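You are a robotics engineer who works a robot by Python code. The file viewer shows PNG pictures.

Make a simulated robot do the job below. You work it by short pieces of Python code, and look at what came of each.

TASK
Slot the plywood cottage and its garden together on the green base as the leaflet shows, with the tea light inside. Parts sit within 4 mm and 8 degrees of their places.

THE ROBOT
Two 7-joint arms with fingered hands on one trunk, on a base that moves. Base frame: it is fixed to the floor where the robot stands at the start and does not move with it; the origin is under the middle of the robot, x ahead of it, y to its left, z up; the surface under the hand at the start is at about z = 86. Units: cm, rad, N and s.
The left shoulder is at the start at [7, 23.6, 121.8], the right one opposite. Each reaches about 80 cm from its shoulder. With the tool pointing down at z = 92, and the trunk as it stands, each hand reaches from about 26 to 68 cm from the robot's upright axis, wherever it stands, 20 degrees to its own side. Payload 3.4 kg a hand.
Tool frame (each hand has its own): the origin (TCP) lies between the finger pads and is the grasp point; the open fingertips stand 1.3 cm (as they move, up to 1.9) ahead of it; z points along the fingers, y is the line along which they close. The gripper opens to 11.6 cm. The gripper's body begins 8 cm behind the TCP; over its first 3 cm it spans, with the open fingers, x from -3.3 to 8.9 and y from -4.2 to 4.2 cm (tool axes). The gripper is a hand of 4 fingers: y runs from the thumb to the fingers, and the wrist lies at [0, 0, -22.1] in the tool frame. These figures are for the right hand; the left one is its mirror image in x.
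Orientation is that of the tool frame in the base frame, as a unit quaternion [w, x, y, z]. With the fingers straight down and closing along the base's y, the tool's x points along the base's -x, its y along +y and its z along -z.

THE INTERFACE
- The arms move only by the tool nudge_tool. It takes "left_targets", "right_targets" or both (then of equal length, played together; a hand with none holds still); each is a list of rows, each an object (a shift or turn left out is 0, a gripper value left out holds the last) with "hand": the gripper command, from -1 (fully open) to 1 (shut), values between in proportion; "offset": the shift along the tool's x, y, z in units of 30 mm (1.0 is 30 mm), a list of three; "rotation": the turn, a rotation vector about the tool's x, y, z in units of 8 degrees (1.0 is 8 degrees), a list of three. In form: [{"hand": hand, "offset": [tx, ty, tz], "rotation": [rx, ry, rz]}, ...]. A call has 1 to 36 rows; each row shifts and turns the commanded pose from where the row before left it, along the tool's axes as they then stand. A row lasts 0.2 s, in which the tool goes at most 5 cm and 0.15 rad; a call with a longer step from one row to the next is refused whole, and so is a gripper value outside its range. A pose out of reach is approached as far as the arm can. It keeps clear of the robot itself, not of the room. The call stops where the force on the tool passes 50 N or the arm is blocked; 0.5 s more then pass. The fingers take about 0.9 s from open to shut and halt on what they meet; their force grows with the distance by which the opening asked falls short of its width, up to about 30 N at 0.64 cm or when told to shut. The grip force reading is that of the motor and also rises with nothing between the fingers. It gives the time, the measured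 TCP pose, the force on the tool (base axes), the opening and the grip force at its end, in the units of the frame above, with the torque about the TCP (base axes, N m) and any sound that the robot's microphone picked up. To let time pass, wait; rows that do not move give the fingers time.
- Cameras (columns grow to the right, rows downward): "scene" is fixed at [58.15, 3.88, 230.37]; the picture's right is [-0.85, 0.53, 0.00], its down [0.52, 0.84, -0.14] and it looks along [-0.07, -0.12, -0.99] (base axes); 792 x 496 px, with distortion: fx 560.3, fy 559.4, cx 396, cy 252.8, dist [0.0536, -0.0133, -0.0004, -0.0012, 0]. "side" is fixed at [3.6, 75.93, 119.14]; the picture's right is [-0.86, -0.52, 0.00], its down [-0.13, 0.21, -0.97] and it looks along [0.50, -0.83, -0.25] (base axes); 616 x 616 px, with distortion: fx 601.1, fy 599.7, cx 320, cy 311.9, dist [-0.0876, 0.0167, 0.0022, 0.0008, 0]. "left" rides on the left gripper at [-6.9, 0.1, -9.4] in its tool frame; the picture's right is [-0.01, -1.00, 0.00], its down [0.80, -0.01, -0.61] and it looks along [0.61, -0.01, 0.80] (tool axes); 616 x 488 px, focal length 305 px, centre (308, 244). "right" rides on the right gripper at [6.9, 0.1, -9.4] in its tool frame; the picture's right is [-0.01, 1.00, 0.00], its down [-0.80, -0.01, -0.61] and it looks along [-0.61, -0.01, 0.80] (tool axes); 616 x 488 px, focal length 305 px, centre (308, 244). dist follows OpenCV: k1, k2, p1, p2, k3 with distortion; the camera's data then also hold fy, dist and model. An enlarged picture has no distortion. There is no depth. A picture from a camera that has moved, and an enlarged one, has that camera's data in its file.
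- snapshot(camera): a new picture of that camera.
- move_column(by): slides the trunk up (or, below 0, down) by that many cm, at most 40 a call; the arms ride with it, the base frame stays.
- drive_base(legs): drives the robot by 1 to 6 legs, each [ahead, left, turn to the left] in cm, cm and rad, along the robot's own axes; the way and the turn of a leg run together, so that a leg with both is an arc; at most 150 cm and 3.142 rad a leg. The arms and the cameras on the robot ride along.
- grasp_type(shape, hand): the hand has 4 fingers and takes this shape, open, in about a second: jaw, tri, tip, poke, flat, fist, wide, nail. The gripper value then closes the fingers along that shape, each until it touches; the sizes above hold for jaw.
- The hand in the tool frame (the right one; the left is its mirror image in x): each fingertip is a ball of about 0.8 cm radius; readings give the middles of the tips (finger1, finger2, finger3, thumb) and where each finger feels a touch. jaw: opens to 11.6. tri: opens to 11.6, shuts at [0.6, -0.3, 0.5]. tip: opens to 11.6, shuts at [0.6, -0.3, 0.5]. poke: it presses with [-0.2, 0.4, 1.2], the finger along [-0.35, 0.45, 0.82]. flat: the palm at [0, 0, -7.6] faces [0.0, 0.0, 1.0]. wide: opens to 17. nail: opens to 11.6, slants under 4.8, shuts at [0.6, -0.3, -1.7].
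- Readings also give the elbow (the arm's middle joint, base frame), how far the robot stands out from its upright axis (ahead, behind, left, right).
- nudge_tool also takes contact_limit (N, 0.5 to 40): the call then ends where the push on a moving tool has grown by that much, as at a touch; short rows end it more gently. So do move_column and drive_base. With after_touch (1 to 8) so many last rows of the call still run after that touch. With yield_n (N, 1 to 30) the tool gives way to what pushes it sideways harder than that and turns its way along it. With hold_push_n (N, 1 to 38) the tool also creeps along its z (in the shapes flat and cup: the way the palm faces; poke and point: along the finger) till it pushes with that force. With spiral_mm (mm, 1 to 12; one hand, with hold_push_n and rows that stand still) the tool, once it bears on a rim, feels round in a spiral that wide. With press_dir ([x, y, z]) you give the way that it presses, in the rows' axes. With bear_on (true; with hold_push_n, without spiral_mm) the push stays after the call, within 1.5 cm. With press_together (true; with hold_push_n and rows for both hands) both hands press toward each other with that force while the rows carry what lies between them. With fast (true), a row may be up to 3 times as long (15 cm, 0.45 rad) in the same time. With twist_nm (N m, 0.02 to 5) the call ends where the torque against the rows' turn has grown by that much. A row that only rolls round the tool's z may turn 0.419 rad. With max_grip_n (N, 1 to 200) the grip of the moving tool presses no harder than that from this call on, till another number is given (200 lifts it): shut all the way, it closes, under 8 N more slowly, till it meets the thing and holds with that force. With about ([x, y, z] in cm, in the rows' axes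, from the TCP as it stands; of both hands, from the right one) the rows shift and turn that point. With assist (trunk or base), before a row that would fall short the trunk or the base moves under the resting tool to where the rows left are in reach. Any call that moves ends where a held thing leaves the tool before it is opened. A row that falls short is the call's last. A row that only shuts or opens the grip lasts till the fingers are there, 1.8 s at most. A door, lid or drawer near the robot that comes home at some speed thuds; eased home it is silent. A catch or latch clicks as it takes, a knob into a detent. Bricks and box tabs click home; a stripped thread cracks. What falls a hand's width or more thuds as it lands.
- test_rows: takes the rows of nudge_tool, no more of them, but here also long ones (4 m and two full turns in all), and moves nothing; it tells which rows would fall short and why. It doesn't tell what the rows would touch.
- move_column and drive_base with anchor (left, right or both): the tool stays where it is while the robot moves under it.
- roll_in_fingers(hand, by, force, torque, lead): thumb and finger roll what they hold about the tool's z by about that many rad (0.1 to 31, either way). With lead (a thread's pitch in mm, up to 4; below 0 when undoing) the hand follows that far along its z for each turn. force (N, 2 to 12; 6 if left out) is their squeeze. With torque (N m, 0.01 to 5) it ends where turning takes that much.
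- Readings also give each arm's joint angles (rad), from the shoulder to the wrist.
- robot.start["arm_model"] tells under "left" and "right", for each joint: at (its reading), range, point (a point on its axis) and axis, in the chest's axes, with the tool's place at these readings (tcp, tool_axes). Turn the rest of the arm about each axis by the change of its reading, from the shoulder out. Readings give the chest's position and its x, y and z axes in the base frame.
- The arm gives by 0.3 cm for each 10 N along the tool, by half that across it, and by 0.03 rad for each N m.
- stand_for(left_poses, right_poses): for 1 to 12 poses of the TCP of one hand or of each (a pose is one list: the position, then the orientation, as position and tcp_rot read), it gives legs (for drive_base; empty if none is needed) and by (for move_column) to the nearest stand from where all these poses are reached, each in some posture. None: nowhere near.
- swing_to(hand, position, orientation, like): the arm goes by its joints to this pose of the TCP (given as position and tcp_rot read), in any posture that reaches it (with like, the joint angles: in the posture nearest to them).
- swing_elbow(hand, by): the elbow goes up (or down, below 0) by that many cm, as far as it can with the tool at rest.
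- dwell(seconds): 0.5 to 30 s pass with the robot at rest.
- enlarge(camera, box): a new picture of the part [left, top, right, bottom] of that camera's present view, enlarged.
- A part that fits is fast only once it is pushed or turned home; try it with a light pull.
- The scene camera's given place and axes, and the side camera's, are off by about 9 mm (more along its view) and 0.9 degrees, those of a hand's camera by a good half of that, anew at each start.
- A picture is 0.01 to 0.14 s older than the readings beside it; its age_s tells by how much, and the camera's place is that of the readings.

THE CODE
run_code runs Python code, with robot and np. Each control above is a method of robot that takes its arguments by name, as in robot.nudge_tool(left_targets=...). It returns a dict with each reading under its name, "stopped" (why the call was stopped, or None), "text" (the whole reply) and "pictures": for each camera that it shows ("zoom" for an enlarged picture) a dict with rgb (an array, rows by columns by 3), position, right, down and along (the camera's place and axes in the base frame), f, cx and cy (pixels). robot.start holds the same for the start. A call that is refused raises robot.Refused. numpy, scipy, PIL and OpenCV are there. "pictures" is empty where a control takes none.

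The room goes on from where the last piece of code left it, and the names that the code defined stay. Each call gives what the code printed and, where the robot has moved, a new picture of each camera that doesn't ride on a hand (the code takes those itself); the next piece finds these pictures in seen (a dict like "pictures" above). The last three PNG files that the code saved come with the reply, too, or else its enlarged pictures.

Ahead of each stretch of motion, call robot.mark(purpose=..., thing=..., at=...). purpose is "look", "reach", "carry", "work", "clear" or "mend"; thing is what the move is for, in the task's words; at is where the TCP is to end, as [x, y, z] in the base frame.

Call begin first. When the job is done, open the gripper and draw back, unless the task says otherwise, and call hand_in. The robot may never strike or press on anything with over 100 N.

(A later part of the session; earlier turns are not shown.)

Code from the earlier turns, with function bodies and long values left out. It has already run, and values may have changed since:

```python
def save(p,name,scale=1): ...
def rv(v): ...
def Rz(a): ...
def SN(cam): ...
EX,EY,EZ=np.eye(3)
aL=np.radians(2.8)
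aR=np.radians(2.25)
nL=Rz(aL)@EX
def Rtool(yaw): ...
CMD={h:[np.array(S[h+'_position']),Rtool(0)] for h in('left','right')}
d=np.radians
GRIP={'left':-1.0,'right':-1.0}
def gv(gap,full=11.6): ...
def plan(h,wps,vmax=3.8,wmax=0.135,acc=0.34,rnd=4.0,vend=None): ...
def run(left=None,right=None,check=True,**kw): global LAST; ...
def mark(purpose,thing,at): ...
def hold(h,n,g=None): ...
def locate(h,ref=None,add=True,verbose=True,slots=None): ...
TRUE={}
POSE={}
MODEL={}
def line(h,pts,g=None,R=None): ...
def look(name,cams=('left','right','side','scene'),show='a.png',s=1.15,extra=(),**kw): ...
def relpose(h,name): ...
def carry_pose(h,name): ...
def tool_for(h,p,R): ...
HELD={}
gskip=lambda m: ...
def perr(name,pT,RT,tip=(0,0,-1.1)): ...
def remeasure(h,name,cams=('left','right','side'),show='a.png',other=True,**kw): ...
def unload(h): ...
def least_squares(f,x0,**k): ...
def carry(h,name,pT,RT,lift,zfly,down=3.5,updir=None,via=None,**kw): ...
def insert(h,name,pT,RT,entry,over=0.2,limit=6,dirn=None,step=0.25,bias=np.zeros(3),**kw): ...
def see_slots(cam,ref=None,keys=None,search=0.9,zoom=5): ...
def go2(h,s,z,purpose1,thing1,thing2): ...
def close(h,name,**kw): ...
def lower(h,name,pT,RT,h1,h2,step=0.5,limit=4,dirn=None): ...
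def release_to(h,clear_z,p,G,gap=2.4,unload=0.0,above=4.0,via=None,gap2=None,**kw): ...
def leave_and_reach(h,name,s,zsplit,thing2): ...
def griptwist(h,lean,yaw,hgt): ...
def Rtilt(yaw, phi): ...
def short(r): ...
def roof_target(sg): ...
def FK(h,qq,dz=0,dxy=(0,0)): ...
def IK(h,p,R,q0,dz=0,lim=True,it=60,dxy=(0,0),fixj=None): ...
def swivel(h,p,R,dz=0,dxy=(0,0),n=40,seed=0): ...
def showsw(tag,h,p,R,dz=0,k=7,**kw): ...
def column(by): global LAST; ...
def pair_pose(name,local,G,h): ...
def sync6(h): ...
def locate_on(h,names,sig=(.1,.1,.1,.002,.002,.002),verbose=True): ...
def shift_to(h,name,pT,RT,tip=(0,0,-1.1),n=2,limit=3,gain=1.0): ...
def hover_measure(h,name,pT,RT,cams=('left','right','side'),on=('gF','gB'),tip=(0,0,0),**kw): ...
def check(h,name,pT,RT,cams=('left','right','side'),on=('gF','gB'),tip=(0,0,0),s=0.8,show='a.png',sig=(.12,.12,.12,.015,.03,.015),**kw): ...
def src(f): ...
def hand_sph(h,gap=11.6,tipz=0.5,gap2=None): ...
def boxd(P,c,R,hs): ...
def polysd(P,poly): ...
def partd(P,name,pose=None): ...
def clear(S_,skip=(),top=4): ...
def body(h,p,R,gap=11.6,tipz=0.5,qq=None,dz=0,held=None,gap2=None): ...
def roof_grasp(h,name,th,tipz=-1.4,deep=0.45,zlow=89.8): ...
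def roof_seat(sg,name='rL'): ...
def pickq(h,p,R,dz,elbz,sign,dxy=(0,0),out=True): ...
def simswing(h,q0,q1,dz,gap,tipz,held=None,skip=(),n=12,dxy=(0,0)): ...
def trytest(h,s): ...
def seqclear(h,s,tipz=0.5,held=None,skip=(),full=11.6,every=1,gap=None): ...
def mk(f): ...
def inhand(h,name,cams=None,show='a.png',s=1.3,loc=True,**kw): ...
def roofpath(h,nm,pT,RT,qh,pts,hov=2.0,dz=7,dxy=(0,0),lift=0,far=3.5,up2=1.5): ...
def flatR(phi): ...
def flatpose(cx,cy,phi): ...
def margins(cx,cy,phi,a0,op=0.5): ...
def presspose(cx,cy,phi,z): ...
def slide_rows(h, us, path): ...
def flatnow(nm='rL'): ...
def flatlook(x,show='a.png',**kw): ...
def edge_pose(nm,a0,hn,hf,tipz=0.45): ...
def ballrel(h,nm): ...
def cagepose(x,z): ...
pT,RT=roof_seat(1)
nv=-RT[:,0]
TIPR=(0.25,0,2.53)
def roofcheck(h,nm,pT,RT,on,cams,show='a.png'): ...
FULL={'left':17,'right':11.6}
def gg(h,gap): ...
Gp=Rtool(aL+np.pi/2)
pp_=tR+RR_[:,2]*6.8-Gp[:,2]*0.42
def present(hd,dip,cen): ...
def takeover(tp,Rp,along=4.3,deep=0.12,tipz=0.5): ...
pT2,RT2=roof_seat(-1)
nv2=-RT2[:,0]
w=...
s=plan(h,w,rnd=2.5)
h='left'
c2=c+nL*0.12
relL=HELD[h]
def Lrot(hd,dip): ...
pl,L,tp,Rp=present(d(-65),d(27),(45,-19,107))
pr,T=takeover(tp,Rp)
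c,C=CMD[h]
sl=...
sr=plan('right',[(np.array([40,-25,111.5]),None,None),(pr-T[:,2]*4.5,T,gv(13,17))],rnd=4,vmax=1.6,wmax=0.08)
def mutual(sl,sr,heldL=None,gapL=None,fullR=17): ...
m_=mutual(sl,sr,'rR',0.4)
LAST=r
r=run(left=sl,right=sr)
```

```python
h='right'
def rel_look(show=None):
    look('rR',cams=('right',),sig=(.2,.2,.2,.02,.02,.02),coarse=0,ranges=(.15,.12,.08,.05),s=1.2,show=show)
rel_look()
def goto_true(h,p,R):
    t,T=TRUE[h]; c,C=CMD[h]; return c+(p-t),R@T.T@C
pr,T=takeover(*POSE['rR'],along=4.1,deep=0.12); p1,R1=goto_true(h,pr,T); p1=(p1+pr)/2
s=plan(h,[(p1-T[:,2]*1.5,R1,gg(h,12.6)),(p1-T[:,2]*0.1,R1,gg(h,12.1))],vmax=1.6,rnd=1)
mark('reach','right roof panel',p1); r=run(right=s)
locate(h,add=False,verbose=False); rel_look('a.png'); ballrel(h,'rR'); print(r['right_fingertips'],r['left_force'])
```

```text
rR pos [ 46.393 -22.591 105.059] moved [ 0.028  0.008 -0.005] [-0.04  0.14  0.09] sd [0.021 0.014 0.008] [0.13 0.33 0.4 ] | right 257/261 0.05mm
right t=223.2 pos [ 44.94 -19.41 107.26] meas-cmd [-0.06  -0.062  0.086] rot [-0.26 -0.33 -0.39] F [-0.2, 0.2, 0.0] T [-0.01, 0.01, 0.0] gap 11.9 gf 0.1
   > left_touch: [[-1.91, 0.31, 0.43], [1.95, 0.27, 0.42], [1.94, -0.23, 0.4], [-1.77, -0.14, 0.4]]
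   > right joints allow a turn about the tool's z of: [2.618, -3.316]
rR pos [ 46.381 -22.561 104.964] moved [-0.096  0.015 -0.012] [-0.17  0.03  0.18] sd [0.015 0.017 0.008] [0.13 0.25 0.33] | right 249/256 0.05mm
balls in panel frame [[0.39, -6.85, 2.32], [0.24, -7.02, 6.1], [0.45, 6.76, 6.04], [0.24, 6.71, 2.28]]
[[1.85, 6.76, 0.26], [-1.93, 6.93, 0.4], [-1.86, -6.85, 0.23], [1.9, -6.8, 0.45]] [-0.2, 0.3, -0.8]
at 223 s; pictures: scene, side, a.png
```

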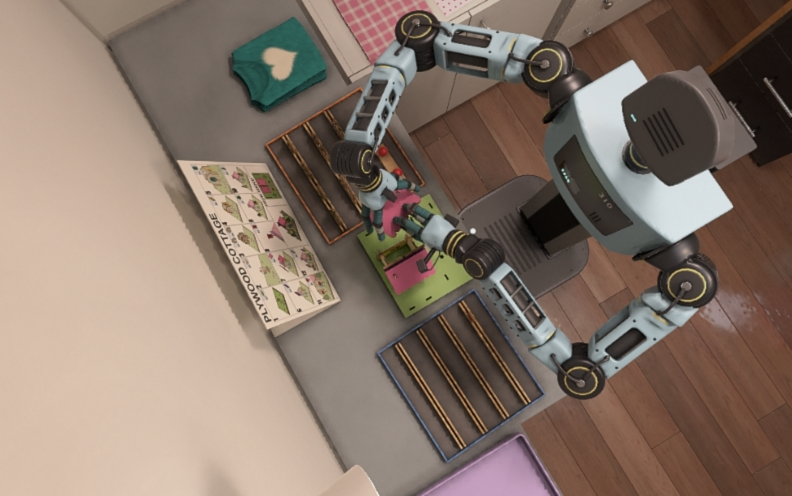

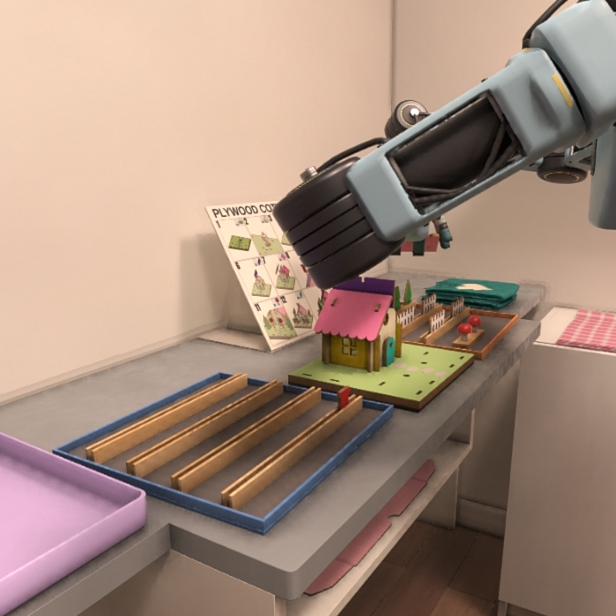

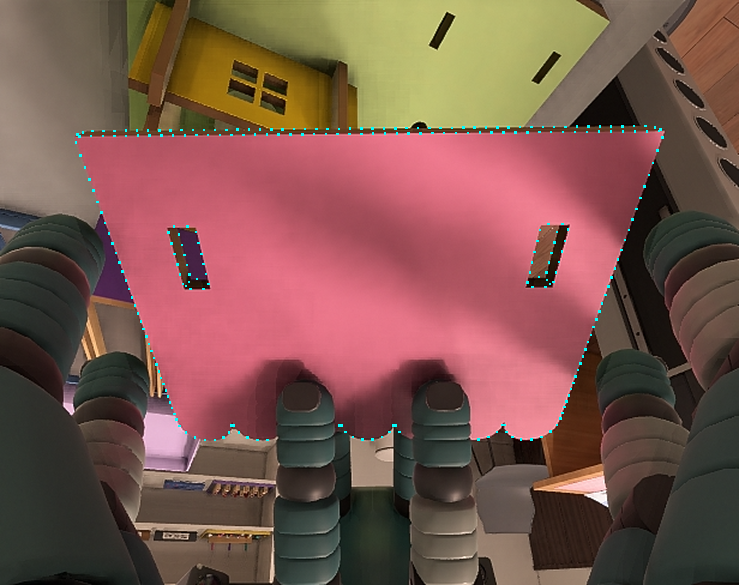

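```python
def ballmean(h,nm):
    t,T=TRUE[h]; tips=np.array(LAST[h+'_fingertips']); return np.mean([POSE[nm][1].T@(t+T@tp-POSE[nm][0]) for tp in tips],0),tips[:,2].mean()
m_,tz=ballmean(h,'rR'); Rp=POSE['rR'][1]; dd=Rp@np.array([-(m_[0]-(0.5-tz)+0.14),-(m_[1]+np.mean(np.array(LAST['right_fingertips'])[:,1])),0]); print(m_,tz,dd)
c,C=CMD[h]; mark('reach','right roof panel',c+dd); r=run(right=line(h,[c+dd*0.7,c+dd]))
locate(h,add=False,verbose=False); rel_look(); m_,tz=ballmean(h,'rR'); dep=-(m_[0]-(0.5-tz)); print('depth when shut',dep,m_)
if 0.02<dep<0.32:
    r=run(right=hold(h,1,1.0),max_grip_n=7)
    if r['right_gripper_force']<5: r=run(right=hold(h,1,1.0))
    locate(h,add=False,verbose=False); rel_look('a.png'); ballrel(h,'rR'); print(r['right_fingertips'],r['left_force'])
```

```text
[ 0.329 -0.099  4.184] 0.335 [ 0.023  0.154 -0.276]
right t=223.8 pos [ 44.81 -19.42 107.06] meas-cmd [-0.213 -0.226  0.161] rot [-0.26 -0.33 -0.39] F [0.0, 0.8, 1.3] T [0.01, 0.02, -0.02] gap 11.92 gf 0.0
   > left_touch: [[-1.89, 0.29, 0.54], [1.95, 0.39, 0.47], [1.9, -0.21, 0.36], [-1.86, -0.22, 0.39]]
   > right joints allow a turn about the tool's z of: [2.618, -3.316]
rR pos [ 46.382 -22.555 104.987] moved [0.021 0.    0.014] [ 0.04  0.03 -0.08] sd [0.014 0.017 0.009] [0.13 0.25 0.34] | right 254/256 0.05mm
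depth when shut 0.13214255999078614 [ 0.033 -0.07   4.14 ]
right t=225.1 pos [ 44.83 -19.43 107.08] meas-cmd [-0.193 -0.236  0.181] rot [-0.26 -0.33 -0.39] F [0.8, 0.3, 0.3] T [0.0, -0.06, 0.0] gap 10.9 gf 6.8
   > left_mean force: [-0.33, -0.07, -0.22]
   > left_touch: [[-1.87, 0.26, 0.49], [1.86, 0.35, 0.39], [1.85, -0.22, 0.38], [-1.8, -0.19, 0.52]]
   > right_mean force: [0.62, 0.13, 0.09]
   > right_touch: [[1.94, 5.61, 0.25], [-1.91, 5.59, 0.24], [-1.89, -5.71, 0.07], [1.75, -5.55, 0.21]]
   > right joints allow a turn about the tool's z of: [2.618, -3.316]
rR pos [ 46.318 -22.567 104.946] moved [-0.018 -0.044 -0.004] [-0.26  0.36 -0.02] sd [0.016 0.016 0.008] [0.12 0.26 0.32] | right 226/229 0.05mm
balls in panel frame [[-0.11, -6.19, 2.21], [-0.15, -6.16, 5.96], [-0.03, 6.14, 6.12], [-0.09, 6.23, 2.28]]
[[1.88, 6.2, 0.52], [-1.87, 6.15, 0.53], [-1.96, -6.15, 0.42], [1.88, -6.22, 0.52]] [-0.5, 0.0, -0.4]
at 225 s; pictures: scene, side, a.png
```

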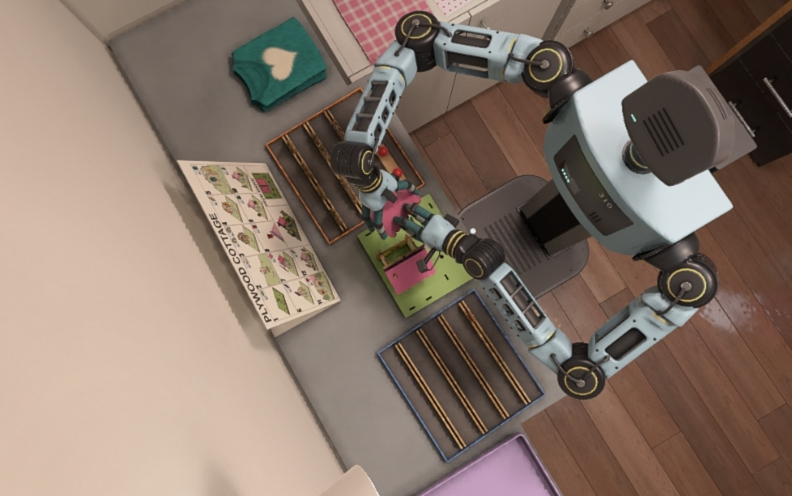

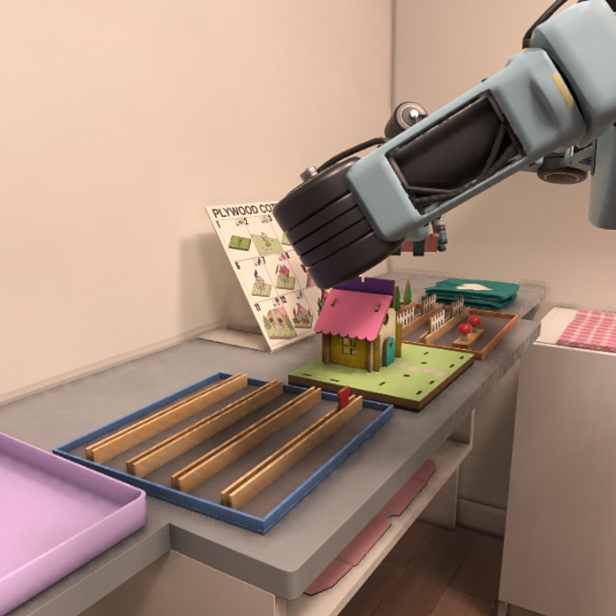

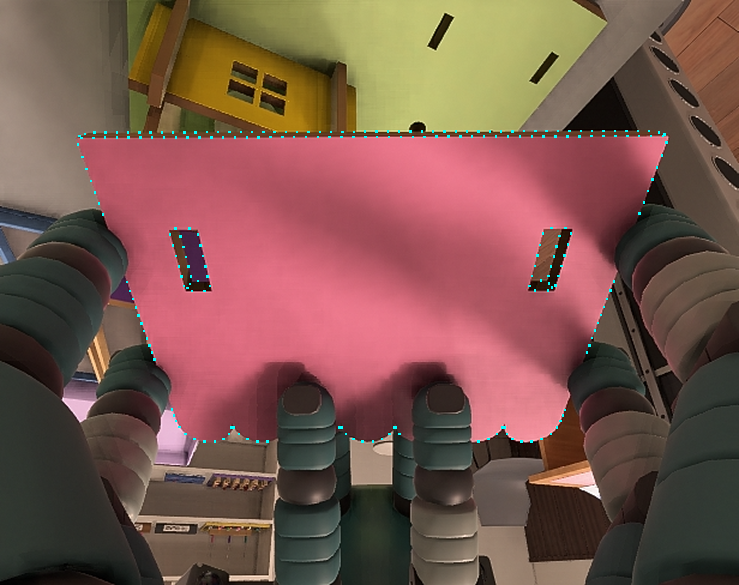

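```python
mark('carry','right roof panel',CMD['right'][0]); r=run(right=hold('right',1,1.0),max_grip_n=11)
mark('clear','right roof panel',CMD['left'][0]); r=run(left=hold('left',1,gg('left',2.4)))
h='right'; POSE['rR']=(POSE['rR'][0],POSE['rR'][1]@Rz(np.pi))
locate(h,add=False,verbose=False); rel_look(); HELD[h]=relpose(h,'rR'); ballrel(h,'rR'); print(r['right_fingertips'],r['right_touch'],r['right_gripper_force'],HELD[h])
# right path: lift level, half turn, tilt to the slope
tp,B=tool_for(h,pT2+nv2*1.6,RT2); c,C=CMD[h]; print(tp,B[:,2],B[:,0])
def Rr(yaw,tilt): return rv([tilt,0,0])@Rtool(yaw)
yaw0=np.arctan2(-C[1,0],-C[0,0]); print(np.degrees(yaw0))
w=[(np.array([46,-20.3,106.8]),Rr(d(150),d(18)),None),(np.array([47.2,-20.5,106]),Rr(d(195),d(18)),None),(np.array([47.8,-19.6,104]),Rr(d(240),d(28)),None),(tp+nv2*3.5,B,None),(tp+nv2*0.15,B,None),(tp,B,None)]
sr=plan(h,w,rnd=1.5,vmax=1.4,wmax=0.125,acc=0.22); print(len(sr),trytest(h,sr)); seqclear(h,sr,0.5,held='rR',skip=('rR',),gap=10.9,every=3)
```

```text
right t=225.5 pos [ 44.83 -19.42 107.08] meas-cmd [-0.193 -0.226  0.181] rot [-0.26 -0.33 -0.39] F [1.2, -0.6, 0.1] T [-0.03, -0.02, -0.01] gap 10.82 gf 11.7
   > left_mean force: [-1.15, 0.12, -1.08]
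   > left_touch: [[-1.88, 0.25, 0.59], [1.93, 0.4, 0.47], [1.91, -0.16, 0.42], [-1.77, -0.19, 0.49]]
   > right_mean force: [0.84, 0.11, 0.08]
   > right_touch: [[1.92, 5.65, 0.21], [-1.9, 5.59, 0.12], [-1.91, -5.62, 0.18], [1.75, -5.59, 0.28]]
   > right joints allow a turn about the tool's z of: [2.618, -3.316]
left t=226.9 pos [ 43.78 -16.8  108.03] meas-cmd [ 0.06  -0.147 -0.32 ] rot [-0.08  0.1  -0.29] F [0.2, 0.3, 1.1] T [-0.01, 0.0, -0.02] gap 2.54 gf 0.1
   > left_mean force: [-0.45, 0.01, 0.0]
   > right_mean force: [0.11, 0.13, 0.3]
   > right_touch: [[1.87, 5.61, 0.22], [-1.91, 5.6, 0.21], [-1.88, -5.64, 0.14], [1.89, -5.61, 0.22]]
   > left joints allow a turn about the tool's z of: [4.363, -2.618]
rR pos [ 46.292 -22.548 104.905] moved [0.04  0.01  0.007] [ 0.07 -0.13  0.04] sd [0.016 0.016 0.009] [0.13 0.27 0.33] | right 223/228 0.06mm
balls in panel frame [[0.1, 6.19, 2.2], [0.03, 6.17, 6.0], [0.14, -6.2, 6.11], [0.07, -6.23, 2.29]]
[[1.88, 6.2, 0.52], [-1.92, 6.16, 0.41], [-1.94, -6.21, 0.55], [1.88, -6.22, 0.52]] [[1.87, 5.61, 0.22], [-1.91, 5.6, 0.21], [-1.88, -5.64, 0.14], [1.89, -5.61, 0.22]] 11.3 (array([4.124, 0.027, 0.462]), array([[-0.011, -0.007, -1.   ],
       [ 0.002,  1.   , -0.007],
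       [ 1.   , -0.002, -0.011]]))
[ 47.866 -14.237  98.   ] [-0.001  0.715 -0.699] [-0.006  0.699  0.715]
114.04663909471269
32 every row is in reach
right fingertips at the last pose, as now bent (base frame): [[54.1, -12.7, 99.2], [54.0, -15.5, 96.5], [41.7, -15.4, 96.4], [41.7, -12.8, 99.1]]
0 [ 45.  -19.2 106.9] [-0.19  0.39 -0.9 ] [(6.57, 'ridge', 'distal'), (8.62, 'gB', 'distal')]
3 [ 45.3 -19.5 106.9] [-0.14  0.35 -0.92] [(6.64, 'ridge', 'distal'), (8.77, 'gB', 'distal')]
6 [ 45.9 -20.1 106.8] [-0.03  0.31 -0.95] [(6.79, 'ridge', 'distal'), (9.14, 'gB', 'distal')]
9 [ 46.4 -20.4 106.5] [ 0.    0.31 -0.95] [(6.67, 'ridge', 'distal'), (9.14, 'gF', 'distal')]
12 [ 46.9 -20.4 106.1] [ 0.    0.31 -0.95] [(6.44, 'ridge', 'distal'), (8.66, 'gF', 'distal')]
15 [ 47.4 -20.3 105.4] [ 0.01  0.35 -0.94] [(6.07, 'ridge', 'distal'), (8.25, 'gF', 'distal')]
18 [ 47.6 -19.8 104.5] [ 0.01  0.43 -0.9 ] [(5.85, 'ridge', 'distal'), (7.64, 'gF', 'distal')]
21 [ 47.8 -18.8 103.1] [ 0.02  0.54 -0.84] [(5.39, 'ridge', 'distal'), (6.42, 'gF', 'distal')]
24 [ 47.9 -17.1 101. ] [ 0.01  0.69 -0.73] [(4.36, 'ridge', 'held'), (4.5, 'gF', 'distal')]
27 [ 47.9 -15.3  99. ] [-0.    0.71 -0.7 ] [(2.33, 'gB', 'distal'), (2.36, 'gF', 'distal')]
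30 [ 47.9 -14.3  98.1] [-0.    0.71 -0.7 ] [(1.26, 'gF', 'held'), (1.27, 'gB', 'held')]
31 [ 47.9 -14.2  98. ] [-0.    0.71 -0.7 ] [(1.17, 'gF', 'held'), (1.18, 'gB', 'held')]
at 227 s; pictures: scene, side, 2145_zoom.png, 2146_zoom.png, 2148_zoom.png
```

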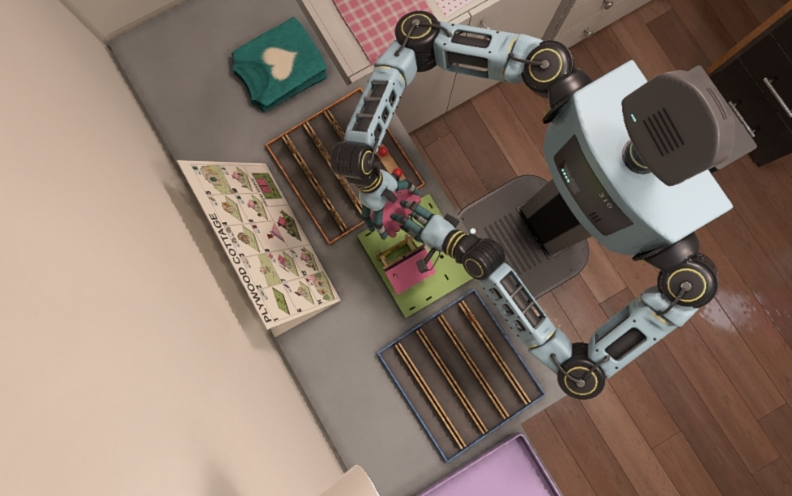

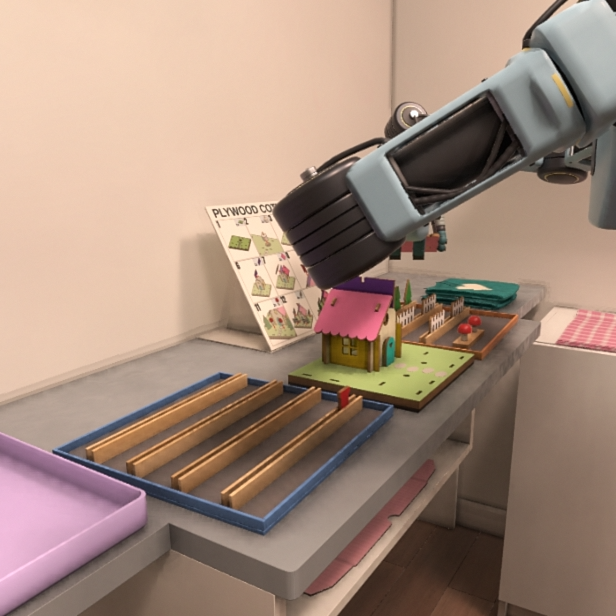

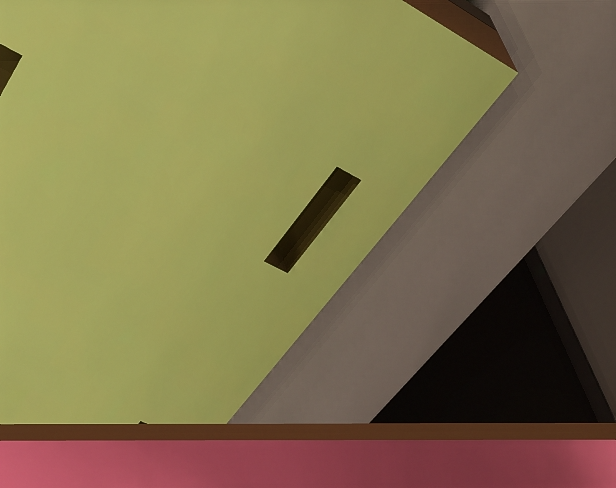

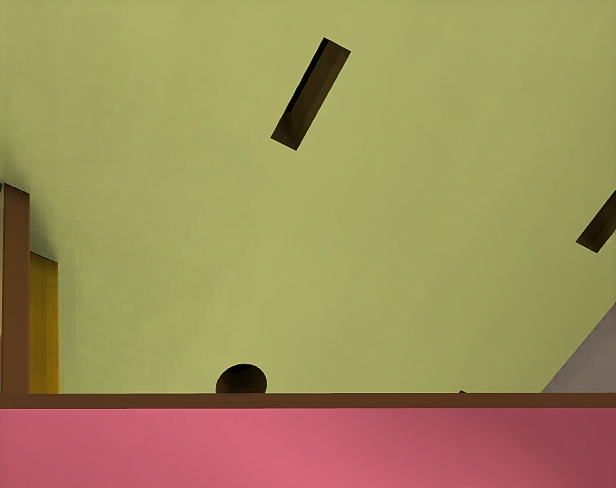

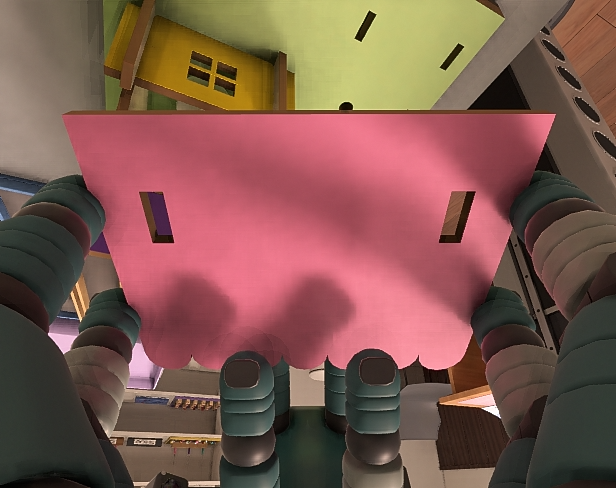

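```python
c,C=CMD['left']; sl=plan('left',[(c-C[:,2]*5.5+EZ*0.1,C,gg('left',2.4))],vmax=2.2)
print(min(clear(body('left',p_,R_,2.5,0.45),skip=('rR',))[0] for p_,R_,g in sl))
mark('clear','right roof panel',sl[-1][0]); r=run(left=sl)
Gc=Rtool(aL+np.pi/2); pc=pair_pose('chim',(0,0,3.45),Gc,'left'); print(pc)
c,C=CMD['left']
sl=plan('left',[(np.array([40,-3,111]),Lrot(d(-45),d(50)),gg('left',2.4)),(np.array([39,7,104]),Lrot(d(-10),d(82)),None),(pc+EZ*6.5,Gc,None),(pc+EZ*4.0,Gc,gg('left',2.6))],rnd=4)
sr=plan('right',[(np.array([46,-20.3,106.8]),Rr(d(150),d(18)),None),(np.array([47.2,-20.5,105.5]),Rr(d(200),d(18)),None)],rnd=1.5,vmax=1.4,wmax=0.115,acc=0.22)
sr=hold('right',2)+sr
print(len(sl),len(sr),mutual(sl,sr),min(clear(body('left',p_,R_,2.5,0.45),skip=('rR',))[0] for p_,R_,g in sl)); assert min(mutual(sl,sr))>2
mark('carry','right roof panel',sr[-1][0]); r=run(left=sl,right=sr)
h='right'; inhand(h,'rR'); ballrel(h,'rR'); print(r['right_fingertips'],r['right_joint angles'])
```

```text
(3.0, 'ridge', 'prox')
left t=228.7 pos [ 41.69 -12.35 110.72] meas-cmd [ 0.041 -0.139 -0.227] rot [-0.13  0.05 -0.12] F [-0.5, 0.1, 0.6] T [-0.02, -0.02, -0.02] gap 2.56 gf 0.0
   > right_touch: [[1.94, 5.61, 0.17], [-1.93, 5.61, 0.23], [-1.91, -5.59, 0.24], [1.9, -5.5, 0.15]]
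   > left joints allow a turn about the tool's z of: [4.363, -3.316]
[39.878  9.528 90.373]
17 22 [4.8, 5.7, 7.2, 9.1, 10.7, 12.2, 13.6, 14.5, 15.5, 16.7, 18.1, 19.4, 20.3, 21.1, 21.7, 21.9, 22.0, 22.1, 22.1, 22.0, 22.0, 22.0] (2.68, 'chim', 'distal')
left t=233.6 pos [39.96  9.44 94.22] meas-cmd [ 0.082 -0.088 -0.153] rot [ 0.08  0.08 -0.05] F [-0.3, -0.1, -0.1] T [-0.03, 0.03, 0.0] gap 2.58 gf 0.0
right t=233.6 pos [ 47.27 -20.67 105.47] meas-cmd [ 0.07 -0.17 -0.03] rot [-0.29 -0.38 -0.01] F [0.0, -0.2, -0.4] T [0.0, 0.01, -0.02] gap 10.81 gf 11.1
   > right_touch: [[1.88, 5.58, 0.16], [-1.96, 5.56, 0.17], [-1.94, -5.56, 0.24], [1.87, -5.5, 0.14]]
   > left joints allow a turn about the tool's z of: [4.363, -2.094]
   > right joints allow a turn about the tool's z of: [4.189, -1.745]
rR pos [ 51.148 -19.113 105.464] moved [ 0.03   0.015 -0.003] [-0.01 -0.27 -0.12] sd [0.016 0.016 0.008] [0.12 0.25 0.32] | right 248/250 0.05mm
t=233.6 in-hand change of centre [0.003 0.015 0.025] deg [ 0.12 -0.27 -0.01] centre [-1.07  0.01  0.43] normal [-0.016 -0.     1.   ]
balls in panel frame [[0.04, 6.17, 2.21], [-0.01, 6.16, 6.01], [0.14, -6.21, 6.11], [0.05, -6.25, 2.29]]
[[1.88, 6.2, 0.52], [-1.92, 6.16, 0.41], [-1.94, -6.21, 0.55], [1.88, -6.22, 0.52]] [1.084, 1.0, -1.035, 1.822, -1.571, 1.527, -1.171]
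at 234 s; pictures: scene, side, a.png
```

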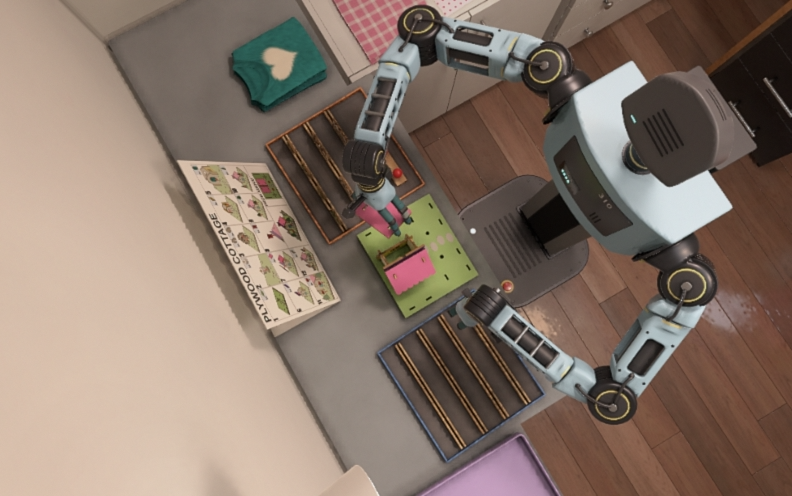

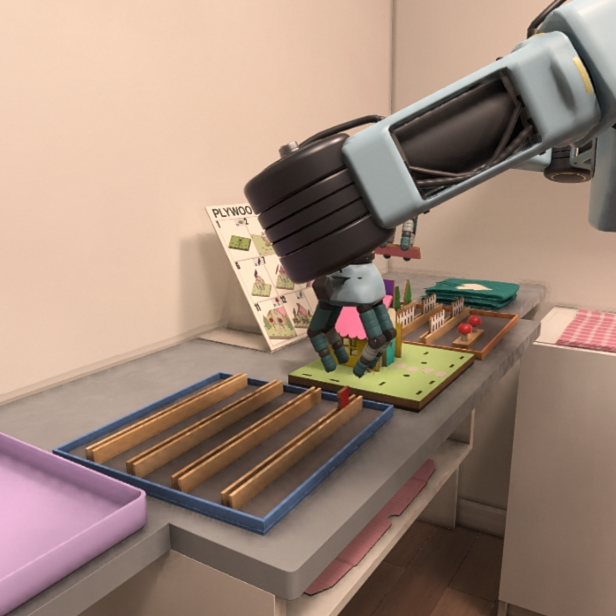

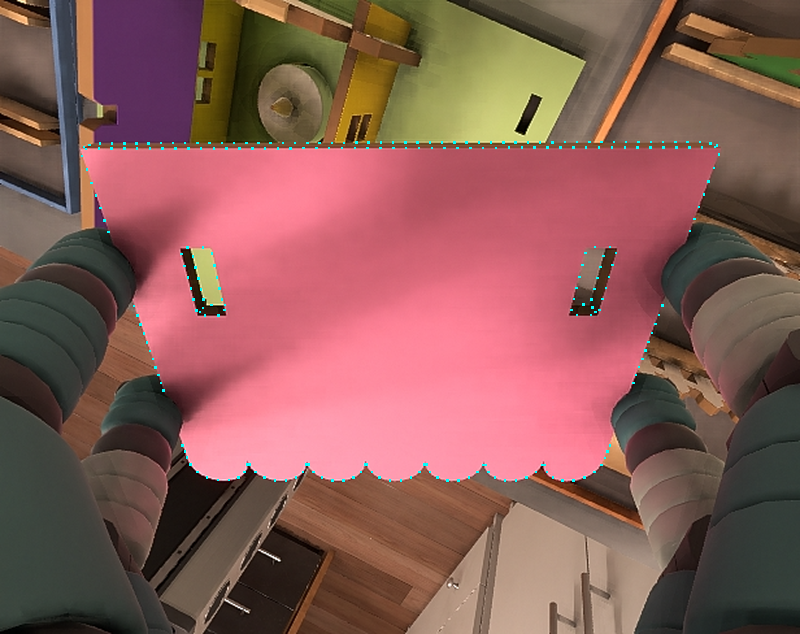

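```python
h='right'; tp,B=tool_for(h,pT2+nv2*1.5,RT2)
w=[(np.array([47.8,-19.4,103.5]),Rr(d(240),d(28)),None),(tp+nv2*3.0,B,None),(tp+nv2*0.15,B,None),(tp,B,None)]
sr=plan(h,w,rnd=1.5,vmax=1.4,wmax=0.115,acc=0.22); print(len(sr),min(clear(body(h,p_,R_,10.9,0.5,held='rR'),skip=('rR',))[0] for p_,R_,g in sr))
mark('carry','right roof panel',sr[-1][0]); r=run(right=sr); print(r['right_joint angles'],r['right_fingertips'])
locate('left',add=False,verbose=False)
roofcheck(h,'rR',pT2,RT2,['ridge','gF','gB','rL'],('right','scene')); ballrel(h,'rR'); save(SN('right'),'b.png',1.4)
```

```text
20 (1.08, 'gB', 'held')
right t=238.0 pos [ 47.8  -14.31  98.02] meas-cmd [-0.051 -0.118  0.073] rot [-0.47 -0.17 -0.37] F [0.1, 0.4, 0.3] T [0.0, -0.03, 0.01] gap 10.78 gf 11.0
   > right_touch: [[1.93, 5.62, 0.34], [-1.92, 5.6, 0.24], [-1.87, -5.61, 0.22], [1.96, -5.64, 0.35]]
   > right joints allow a turn about the tool's z of: [5.934, -0.175]
[0.737, 0.927, -0.932, 1.641, -1.318, 1.138, -2.759] [[1.88, 6.2, 0.52], [-1.92, 6.16, 0.41], [-1.94, -6.21, 0.55], [1.88, -6.22, 0.52]]
right on parts: moved [ 0.067 -0.038 -0.027] [-0. -0.  0.] n [40, 7, 7] cost 2.0 tcp [ 47.826 -14.264  98.078] vs cmd [-0.024 -0.073  0.131]
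rR pos [ 47.844 -10.958 100.611] moved [ 0.046 -0.006  0.002] [-0.03 -0.33  0.15] sd [0.013 0.011 0.008] [0.11 0.18 0.21] | right 248/250 0.07mm scene 213/218 0.10mm
rR error (normal, along, up) [-1.576 -0.023 -0.032] deg (roll, lean, yaw) [ 0.03 -0.75  0.55]
balls in panel frame [[0.0, 6.18, 2.21], [-0.03, 6.16, 6.01], [0.08, -6.21, 6.1], [-0.03, -6.24, 2.28]]
at 238 s; pictures: scene, side, a.png, b.png
```

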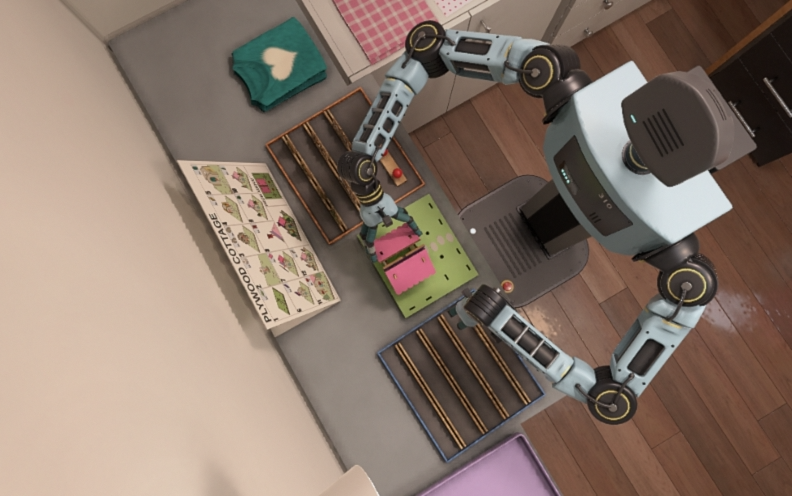

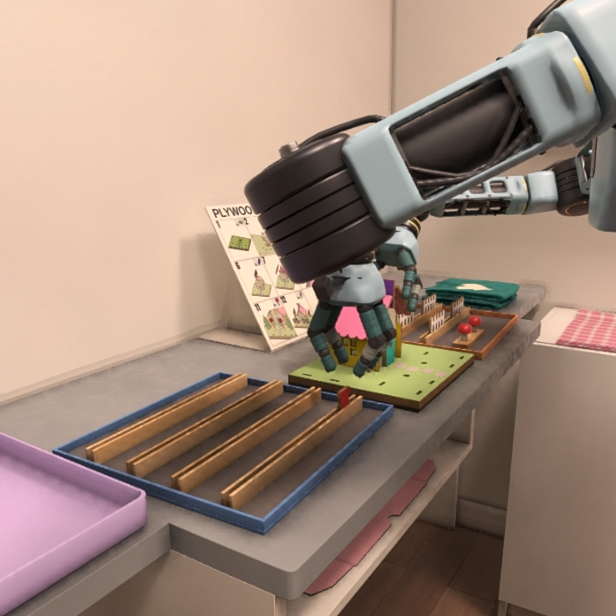

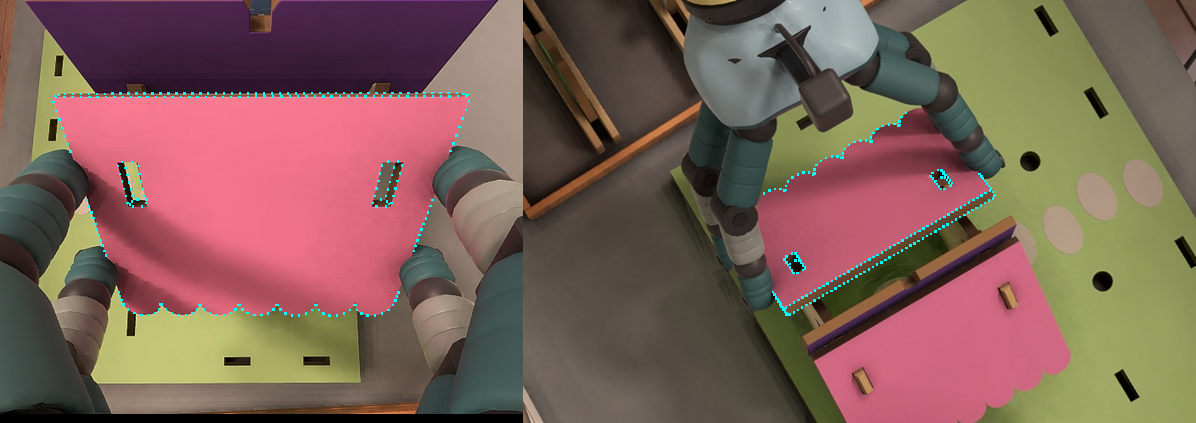

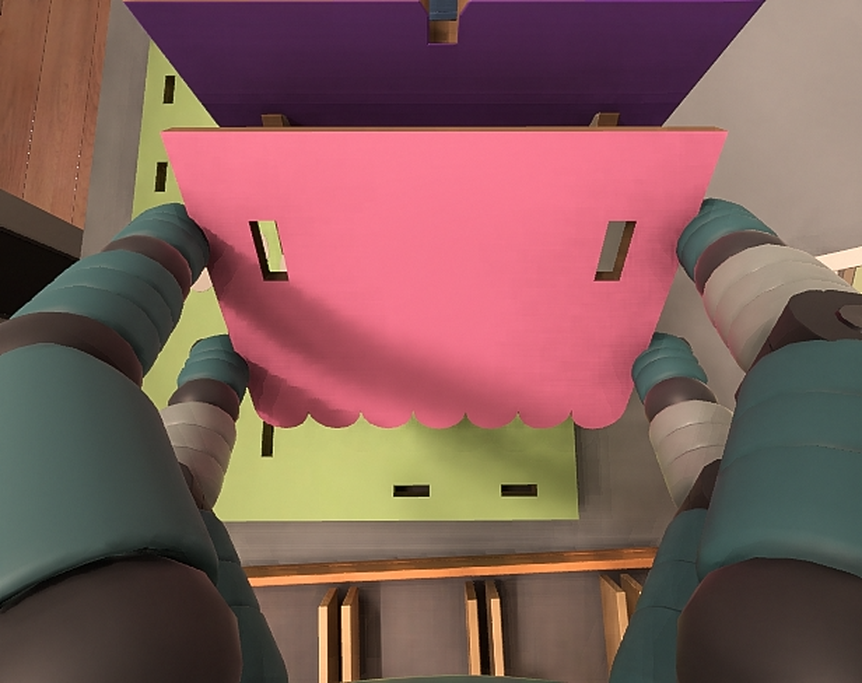

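```python
def roofcheck(h,nm,pT,RT,on,cams,show='a.png'):
    locate(h,add=False); carry_pose(h,nm)
    locate_on(h,on,sig=(.05,.05,.05,.0012,.0012,.0012)); carry_pose(h,nm)
    look(nm,cams=cams,coarse=0,sig=(.1,.1,.1,.01,.02,.01),ranges=(.12,.08,.05),s=1.1,show=show); HELD[h]=relpose(h,nm); return perr(nm,pT,RT,tip=TIPR)
roofcheck(h,'rR',pT2,RT2,['ridge','gF','gB'],('right','scene'),show=None)
r=lower(h,'rR',pT2,RT2,1.3,1.02,step=0.3,limit=3,dirn=nv2)
e_,a_=roofcheck(h,'rR',pT2,RT2,['ridge','gF','gB'],('right','scene'),show=None)
if abs(e_[1])<0.15 and abs(e_[2])<0.15 and e_[0]<-0.82:
    r=insert(h,'rR',pT2,RT2,0.97,over=0.15,limit=3,dirn=nv2,step=0.19)
    roofcheck(h,'rR',pT2,RT2,['ridge','gF','gB'],('right','scene')); ballrel(h,'rR')
```

```text
right located with ['fLi', 'fLo', 'sRf', 'sRb'] cost 1.9 tcp [ 47.842 -14.254  98.127] vs est [ 0.083 -0.028  0.022] vs cmd [-0.008 -0.063  0.18 ] [-0.39 -0.2  -0.28]
right on parts: moved [-0.01  -0.014 -0.04 ] [-0.01 -0.    0.01] n [40, 7, 7] cost 1.6 tcp [ 47.832 -14.268  98.087] vs cmd [-0.018 -0.076  0.14 ]
rR pos [ 47.848 -10.957 100.616] moved [ 0.004 -0.002 -0.001] [-0.   -0.05  0.05] sd [0.013 0.011 0.009] [0.12 0.18 0.22] | right 247/250 0.07mm scene 211/218 0.10mm
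rR error (normal, along, up) [-1.581 -0.02  -0.037] deg (roll, lean, yaw) [ 0.02 -0.78  0.53]
right t=239.0 pos [ 47.96 -13.87  97.67] meas-cmd [ 0.082 -0.057  0.168] rot [-0.23 -0.28 -0.12] F [0.7, -0.3, 0.2] T [0.03, 0.01, 0.0] gap 10.78 gf 10.8
   > right_touch: [[1.89, 5.61, 0.36], [-1.88, 5.54, 0.16], [-1.89, -5.63, 0.2], [1.87, -5.63, 0.29]]
   > right joints allow a turn about the tool's z of: [5.934, -0.175]
right located with ['sRf', 'sRb'] cost 0.2 tcp [ 47.946 -13.937  97.713] vs est [-0.034 -0.034 -0.023] vs cmd [ 0.068 -0.125  0.212] [-0.22 -0.34 -0.17]
right on parts: moved [-0.016  0.001 -0.058] [-0.01 -0.01  0.01] n [39, 8, 6] cost 3.0 tcp [ 47.93  -13.936  97.656] vs cmd [ 0.052 -0.123  0.154]
rR pos [ 47.926 -10.666 100.236] moved [0.001 0.    0.001] [-0.   -0.04  0.  ] sd [0.013 0.011 0.008] [0.11 0.18 0.21] | right 247/250 0.07mm scene 213/219 0.13mm
rR error (normal, along, up) [-1.066  0.066  0.022] deg (roll, lean, yaw) [-0.19  0.13  0.02]
right t=241.6 pos [ 47.79 -13.09  96.88] meas-cmd [-0.019 -0.151  0.218] rot [-0.28 -0.46  0.07] F [0.7, -0.2, 0.1] T [-0.04, 0.0, 0.0] gap 10.78 gf 11.1
STOPPED: stopped in row 8 (right hand): the force on the tool changed by as much as was asked; the commanded pose now lies on the row's line, as far along as the tool got
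   > right_touch: [[1.89, 5.63, 0.31], [-1.91, 5.64, 0.2], [-1.87, -5.59, 0.26], [1.9, -5.64, 0.19]]
   > right joints allow a turn about the tool's z of: [5.934, -0.175]
   > stopped in row 8 (right hand): the force on the tool changed by as much as was asked; the commanded pose now lies on the row's line, as far along as the tool got
right located with ['sRf', 'sRb'] cost 0.4 tcp [ 47.781 -13.132  96.897] vs est [-0.033 -0.048 -0.012] vs cmd [-0.028 -0.193  0.235] [-0.25 -0.46 -0.02]
right on parts: moved [-0.013 -0.02  -0.019] [-0.    0.01 -0.01] n [36, 4, 6] cost 2.0 tcp [ 47.768 -13.153  96.878] vs cmd [-0.041 -0.214  0.217]
rR pos [47.787 -9.853 99.431] moved [ 0.009  0.018 -0.002] [ 0.05 -0.28  0.04] sd [0.014 0.012 0.008] [0.11 0.18 0.22] | right 214/215 0.07mm scene 138/143 0.16mm
rR error (normal, along, up) [ 0.059 -0.078  0.019] deg (roll, lean, yaw) [-0.11 -0.31  0.02]
balls in panel frame [[-0.02, 6.16, 2.2], [-0.03, 6.19, 6.06], [0.07, -6.22, 6.11], [-0.08, -6.13, 2.28]]
at 242 s; pictures: scene, side, a.png
```

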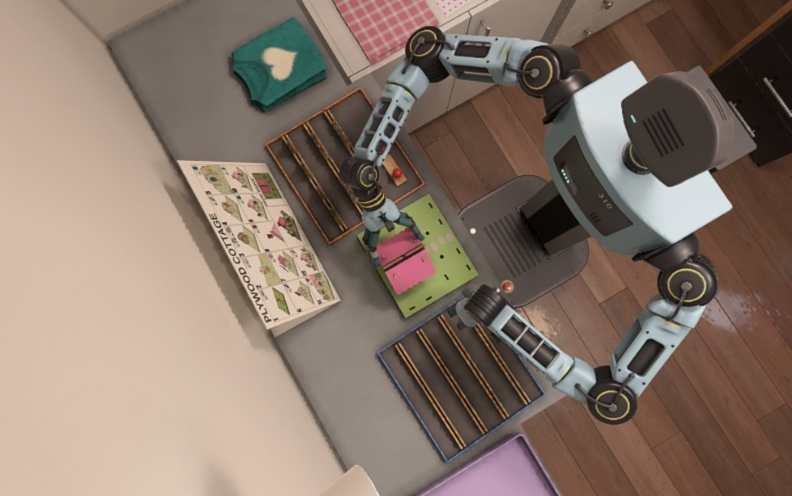

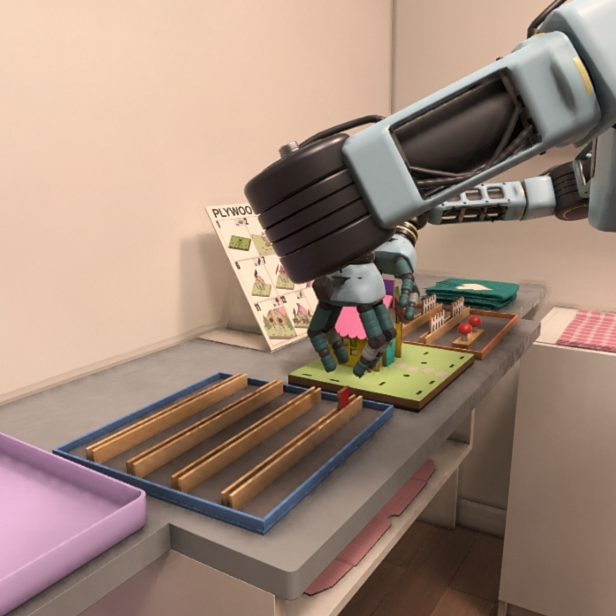

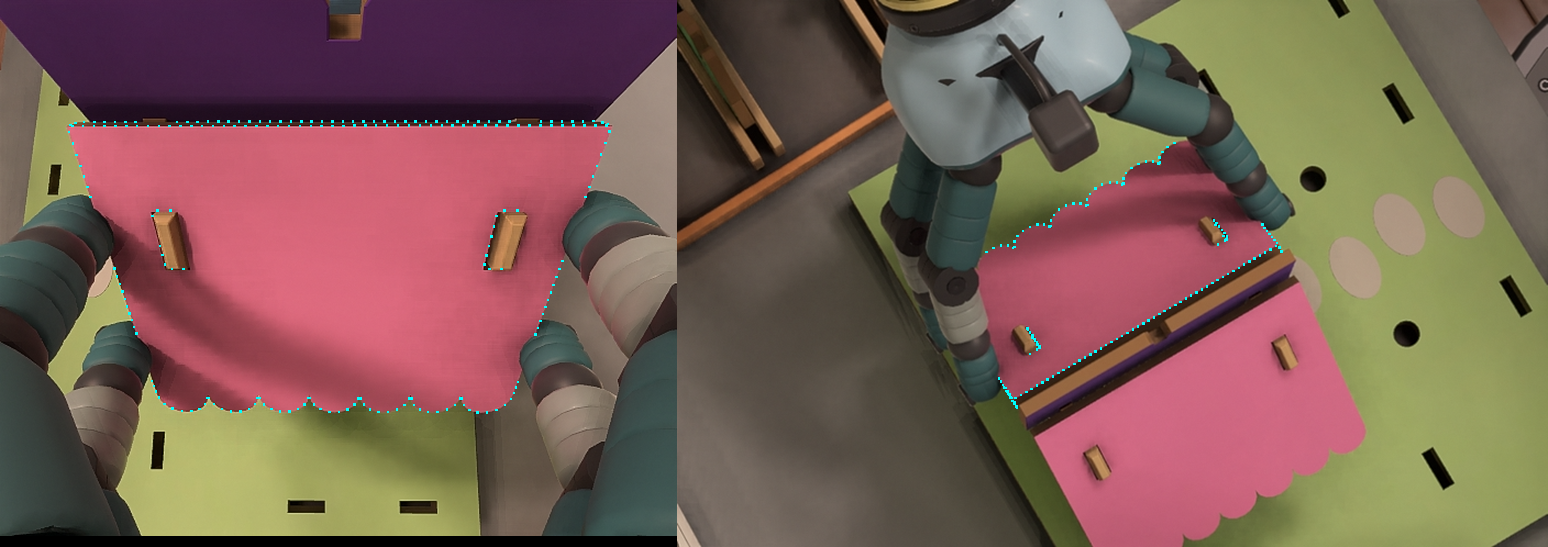

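```python
h='right'; sync6(h); c,C=CMD[h]
s=[(c,C,gg(h,12.6))]; GRIP[h]=s[0][2]; s+=plan(h,[(c+nv2*3.0,C,gg(h,12.6))])
mark('clear','right roof panel',s[-1][0]); r=run(right=s)
Ga=Rtool(aR+np.pi/2); ta,Ra=POSE['aL']; pa=ta+np.array([0,-1.9,2.4+0.42]); print(pa)
c,C=CMD[h]
w=[(np.array([49,-19.5,102.5]),Rr(d(245),d(25)),gg(h,9)),(np.array([51,-24,103.5]),Rr(d(190),d(8)),gg(h,5)),(np.array([53.5,-28,102.5]),Rtool(d(135)),None),(pa+EZ*8.5,Ga,gg(h,2.6))]
s=plan(h,w,rnd=3,wmax=0.146); print(len(s),min(clear(body(h,p_,R_,(1-g)/2*17,0.4))[0] for p_,R_,g in s))
mark('reach','tree half',s[-1][0]); r=run(right=s); print(r['right_joint angles'])
locate(h,add=False); locate('left',add=False,verbose=False)
look('rR',cams=('right','scene'),sig=(.1,.1,.1,.01,.01,.01),coarse=0,ranges=(.12,.08,.05),show=None); perr('rR',pT2,RT2,tip=TIPR)
save(SN('right'),'a.png',1.5); save(SN('left'),'b.png',1.5)
look('chim',cams=('left','side','scene'),sig=(.15,.15,.1,.02,.02,.02),coarse=0.3,ranges=(.15,.12,.08,.05),s=0.8,show='c.png')
for k in('chim','aL','bL','f1'): print(k,[np.round(P,2).tolist() for P in MODEL[k].polys])
```

```text
right t=244.1 pos [ 47.91 -15.24  98.93] meas-cmd [ 0.145  0.034 -0.07 ] rot [0.36 0.39 0.01] F [-0.2, 0.2, 0.1] T [-0.01, -0.04, 0.02] gap 12.56 gf 0.1
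   > right joints allow a turn about the tool's z of: [5.934, -0.175]
[ 56.49  -30.531  90.5  ]
27 (2.54, 'leaflet', 'prox')
right t=249.9 pos [ 56.67 -30.48  98.92] meas-cmd [ 0.18   0.051 -0.08 ] rot [ 0.48  0.33 -0.14] F [-1.1, -0.2, 0.2] T [-0.03, -0.05, 0.02] gap 2.58 gf 0.1
   > right joints allow a turn about the tool's z of: [2.967, -3.316]
[1.121, 0.733, -1.068, 1.232, -1.939, 1.632, 0.368]
right located with ['sRf'] cost 0.3 tcp [ 56.637 -30.497  98.941] vs est [-0.009 -0.05  -0.035] vs cmd [ 0.148  0.034 -0.059] [ 0.39  0.39 -0.13]
rR pos [47.802 -9.859 99.478] moved [-0.014  0.013 -0.029] [ 0.02  0.32 -0.01] sd [0.02  0.008 0.015] [0.13 0.27 0.3 ] | right 135/149 0.08mm scene 226/238 0.16mm
rR error (normal, along, up) [ 0.036 -0.065 -0.012] deg (roll, lean, yaw) [-0.09  0.02  0.01]
chim pos [39.901 11.465 86.507] moved [0.116 0.038 0.004] [-0.03  0.32 -0.43] sd [0.007 0.016 0.014] [0.44 0.27 0.28] | left 72/72 0.08mm side 64/64 0.05mm
chim [[[0.27, 0.9], [0.27, 0.3], [0.42, 0.0], [1.1, 0.0], [1.1, 3.62], [1.4, 3.62], [1.4, 4.42], [-1.4, 4.42], [-1.4, 3.62], [-1.1, 3.62], [-1.1, 0.0], [-0.42, 0.0], [-0.27, 0.3], [-0.27, 0.9]]]
aL [[[0.65, -1.1], [0.8, -0.85], [0.8, 0.0], [0.8, 0.8], [2.7, 0.8], [1.43, 3.18], [2.07, 3.18], [0.78, 6.15], [0.42, 6.15], [0.27, 5.9], [0.27, 2.98], [-0.27, 2.98], [-0.27, 5.9], [-0.42, 6.15], [-0.78, 6.15], [-2.07, 3.18], [-1.43, 3.18], [-2.7, 0.8], [-0.8, 0.8], [-0.8, 0.0], [-0.8, -0.85], [-0.65, -1.1]]]
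bL [[[0.27, 3.03], [0.27, 0.3], [0.42, 0.0], [0.8, 0.0], [0.8, 0.8], [2.7, 0.8], [1.43, 3.18], [2.07, 3.18], [0.0, 7.73], [-2.07, 3.18], [-1.43, 3.18], [-2.7, 0.8], [-0.8, 0.8], [-0.8, 0.0], [-0.42, 0.0], [-0.27, 0.3], [-0.27, 3.03]]]
f1 [[[-4.0, 0.0], [-3.3, 0.0], [-3.3, -0.85], [-3.15, -1.1], [-1.85, -1.1], [-1.7, -0.85], [-1.7, 0.0], [1.7, 0.0], [1.7, -0.85], [1.85, -1.1], [3.15, -1.1], [3.3, -0.85], [3.3, 0.0], [4.0, 0.0], [4.0, 3.38], [3.5, 3.98], [3.0, 3.38], [3.0, 2.78], [2.25, 2.78], [2.25, 3.38], [1.75, 3.98], [1.25, 3.38], [1.25, 2.78], [0.5, 2.78], [0.5, 3.38], [0.0, 3.98], [-0.5, 3.38], [-0.5, 2.78], [-1.25, 2.78], [-1.25, 3.38], [-1.75, 3.98], [-2.25, 3.38], [-2.25, 2.78], [-3.0, 2.78], [-3.0, 3.38], [-3.5, 3.98], [-4.0, 3.38]], [[-3.0, 0.78], [-2.25, 0.78], [-2.25, 2.08], [-3.0, 2.08]], [[-1.25, 0.78], [-0.5, 0.78], [-0.5, 2.08], [-1.25, 2.08]], [[0.5, 0.78], [1.25, 0.78], [1.25, 2.08], [0.5, 2.08]], [[2.25, 0.78], [3.0, 0.78], [3.0, 2.08], [2.25, 2.08]]]
at 250 s; pictures: scene, side, a.png, b.png, c.png
```

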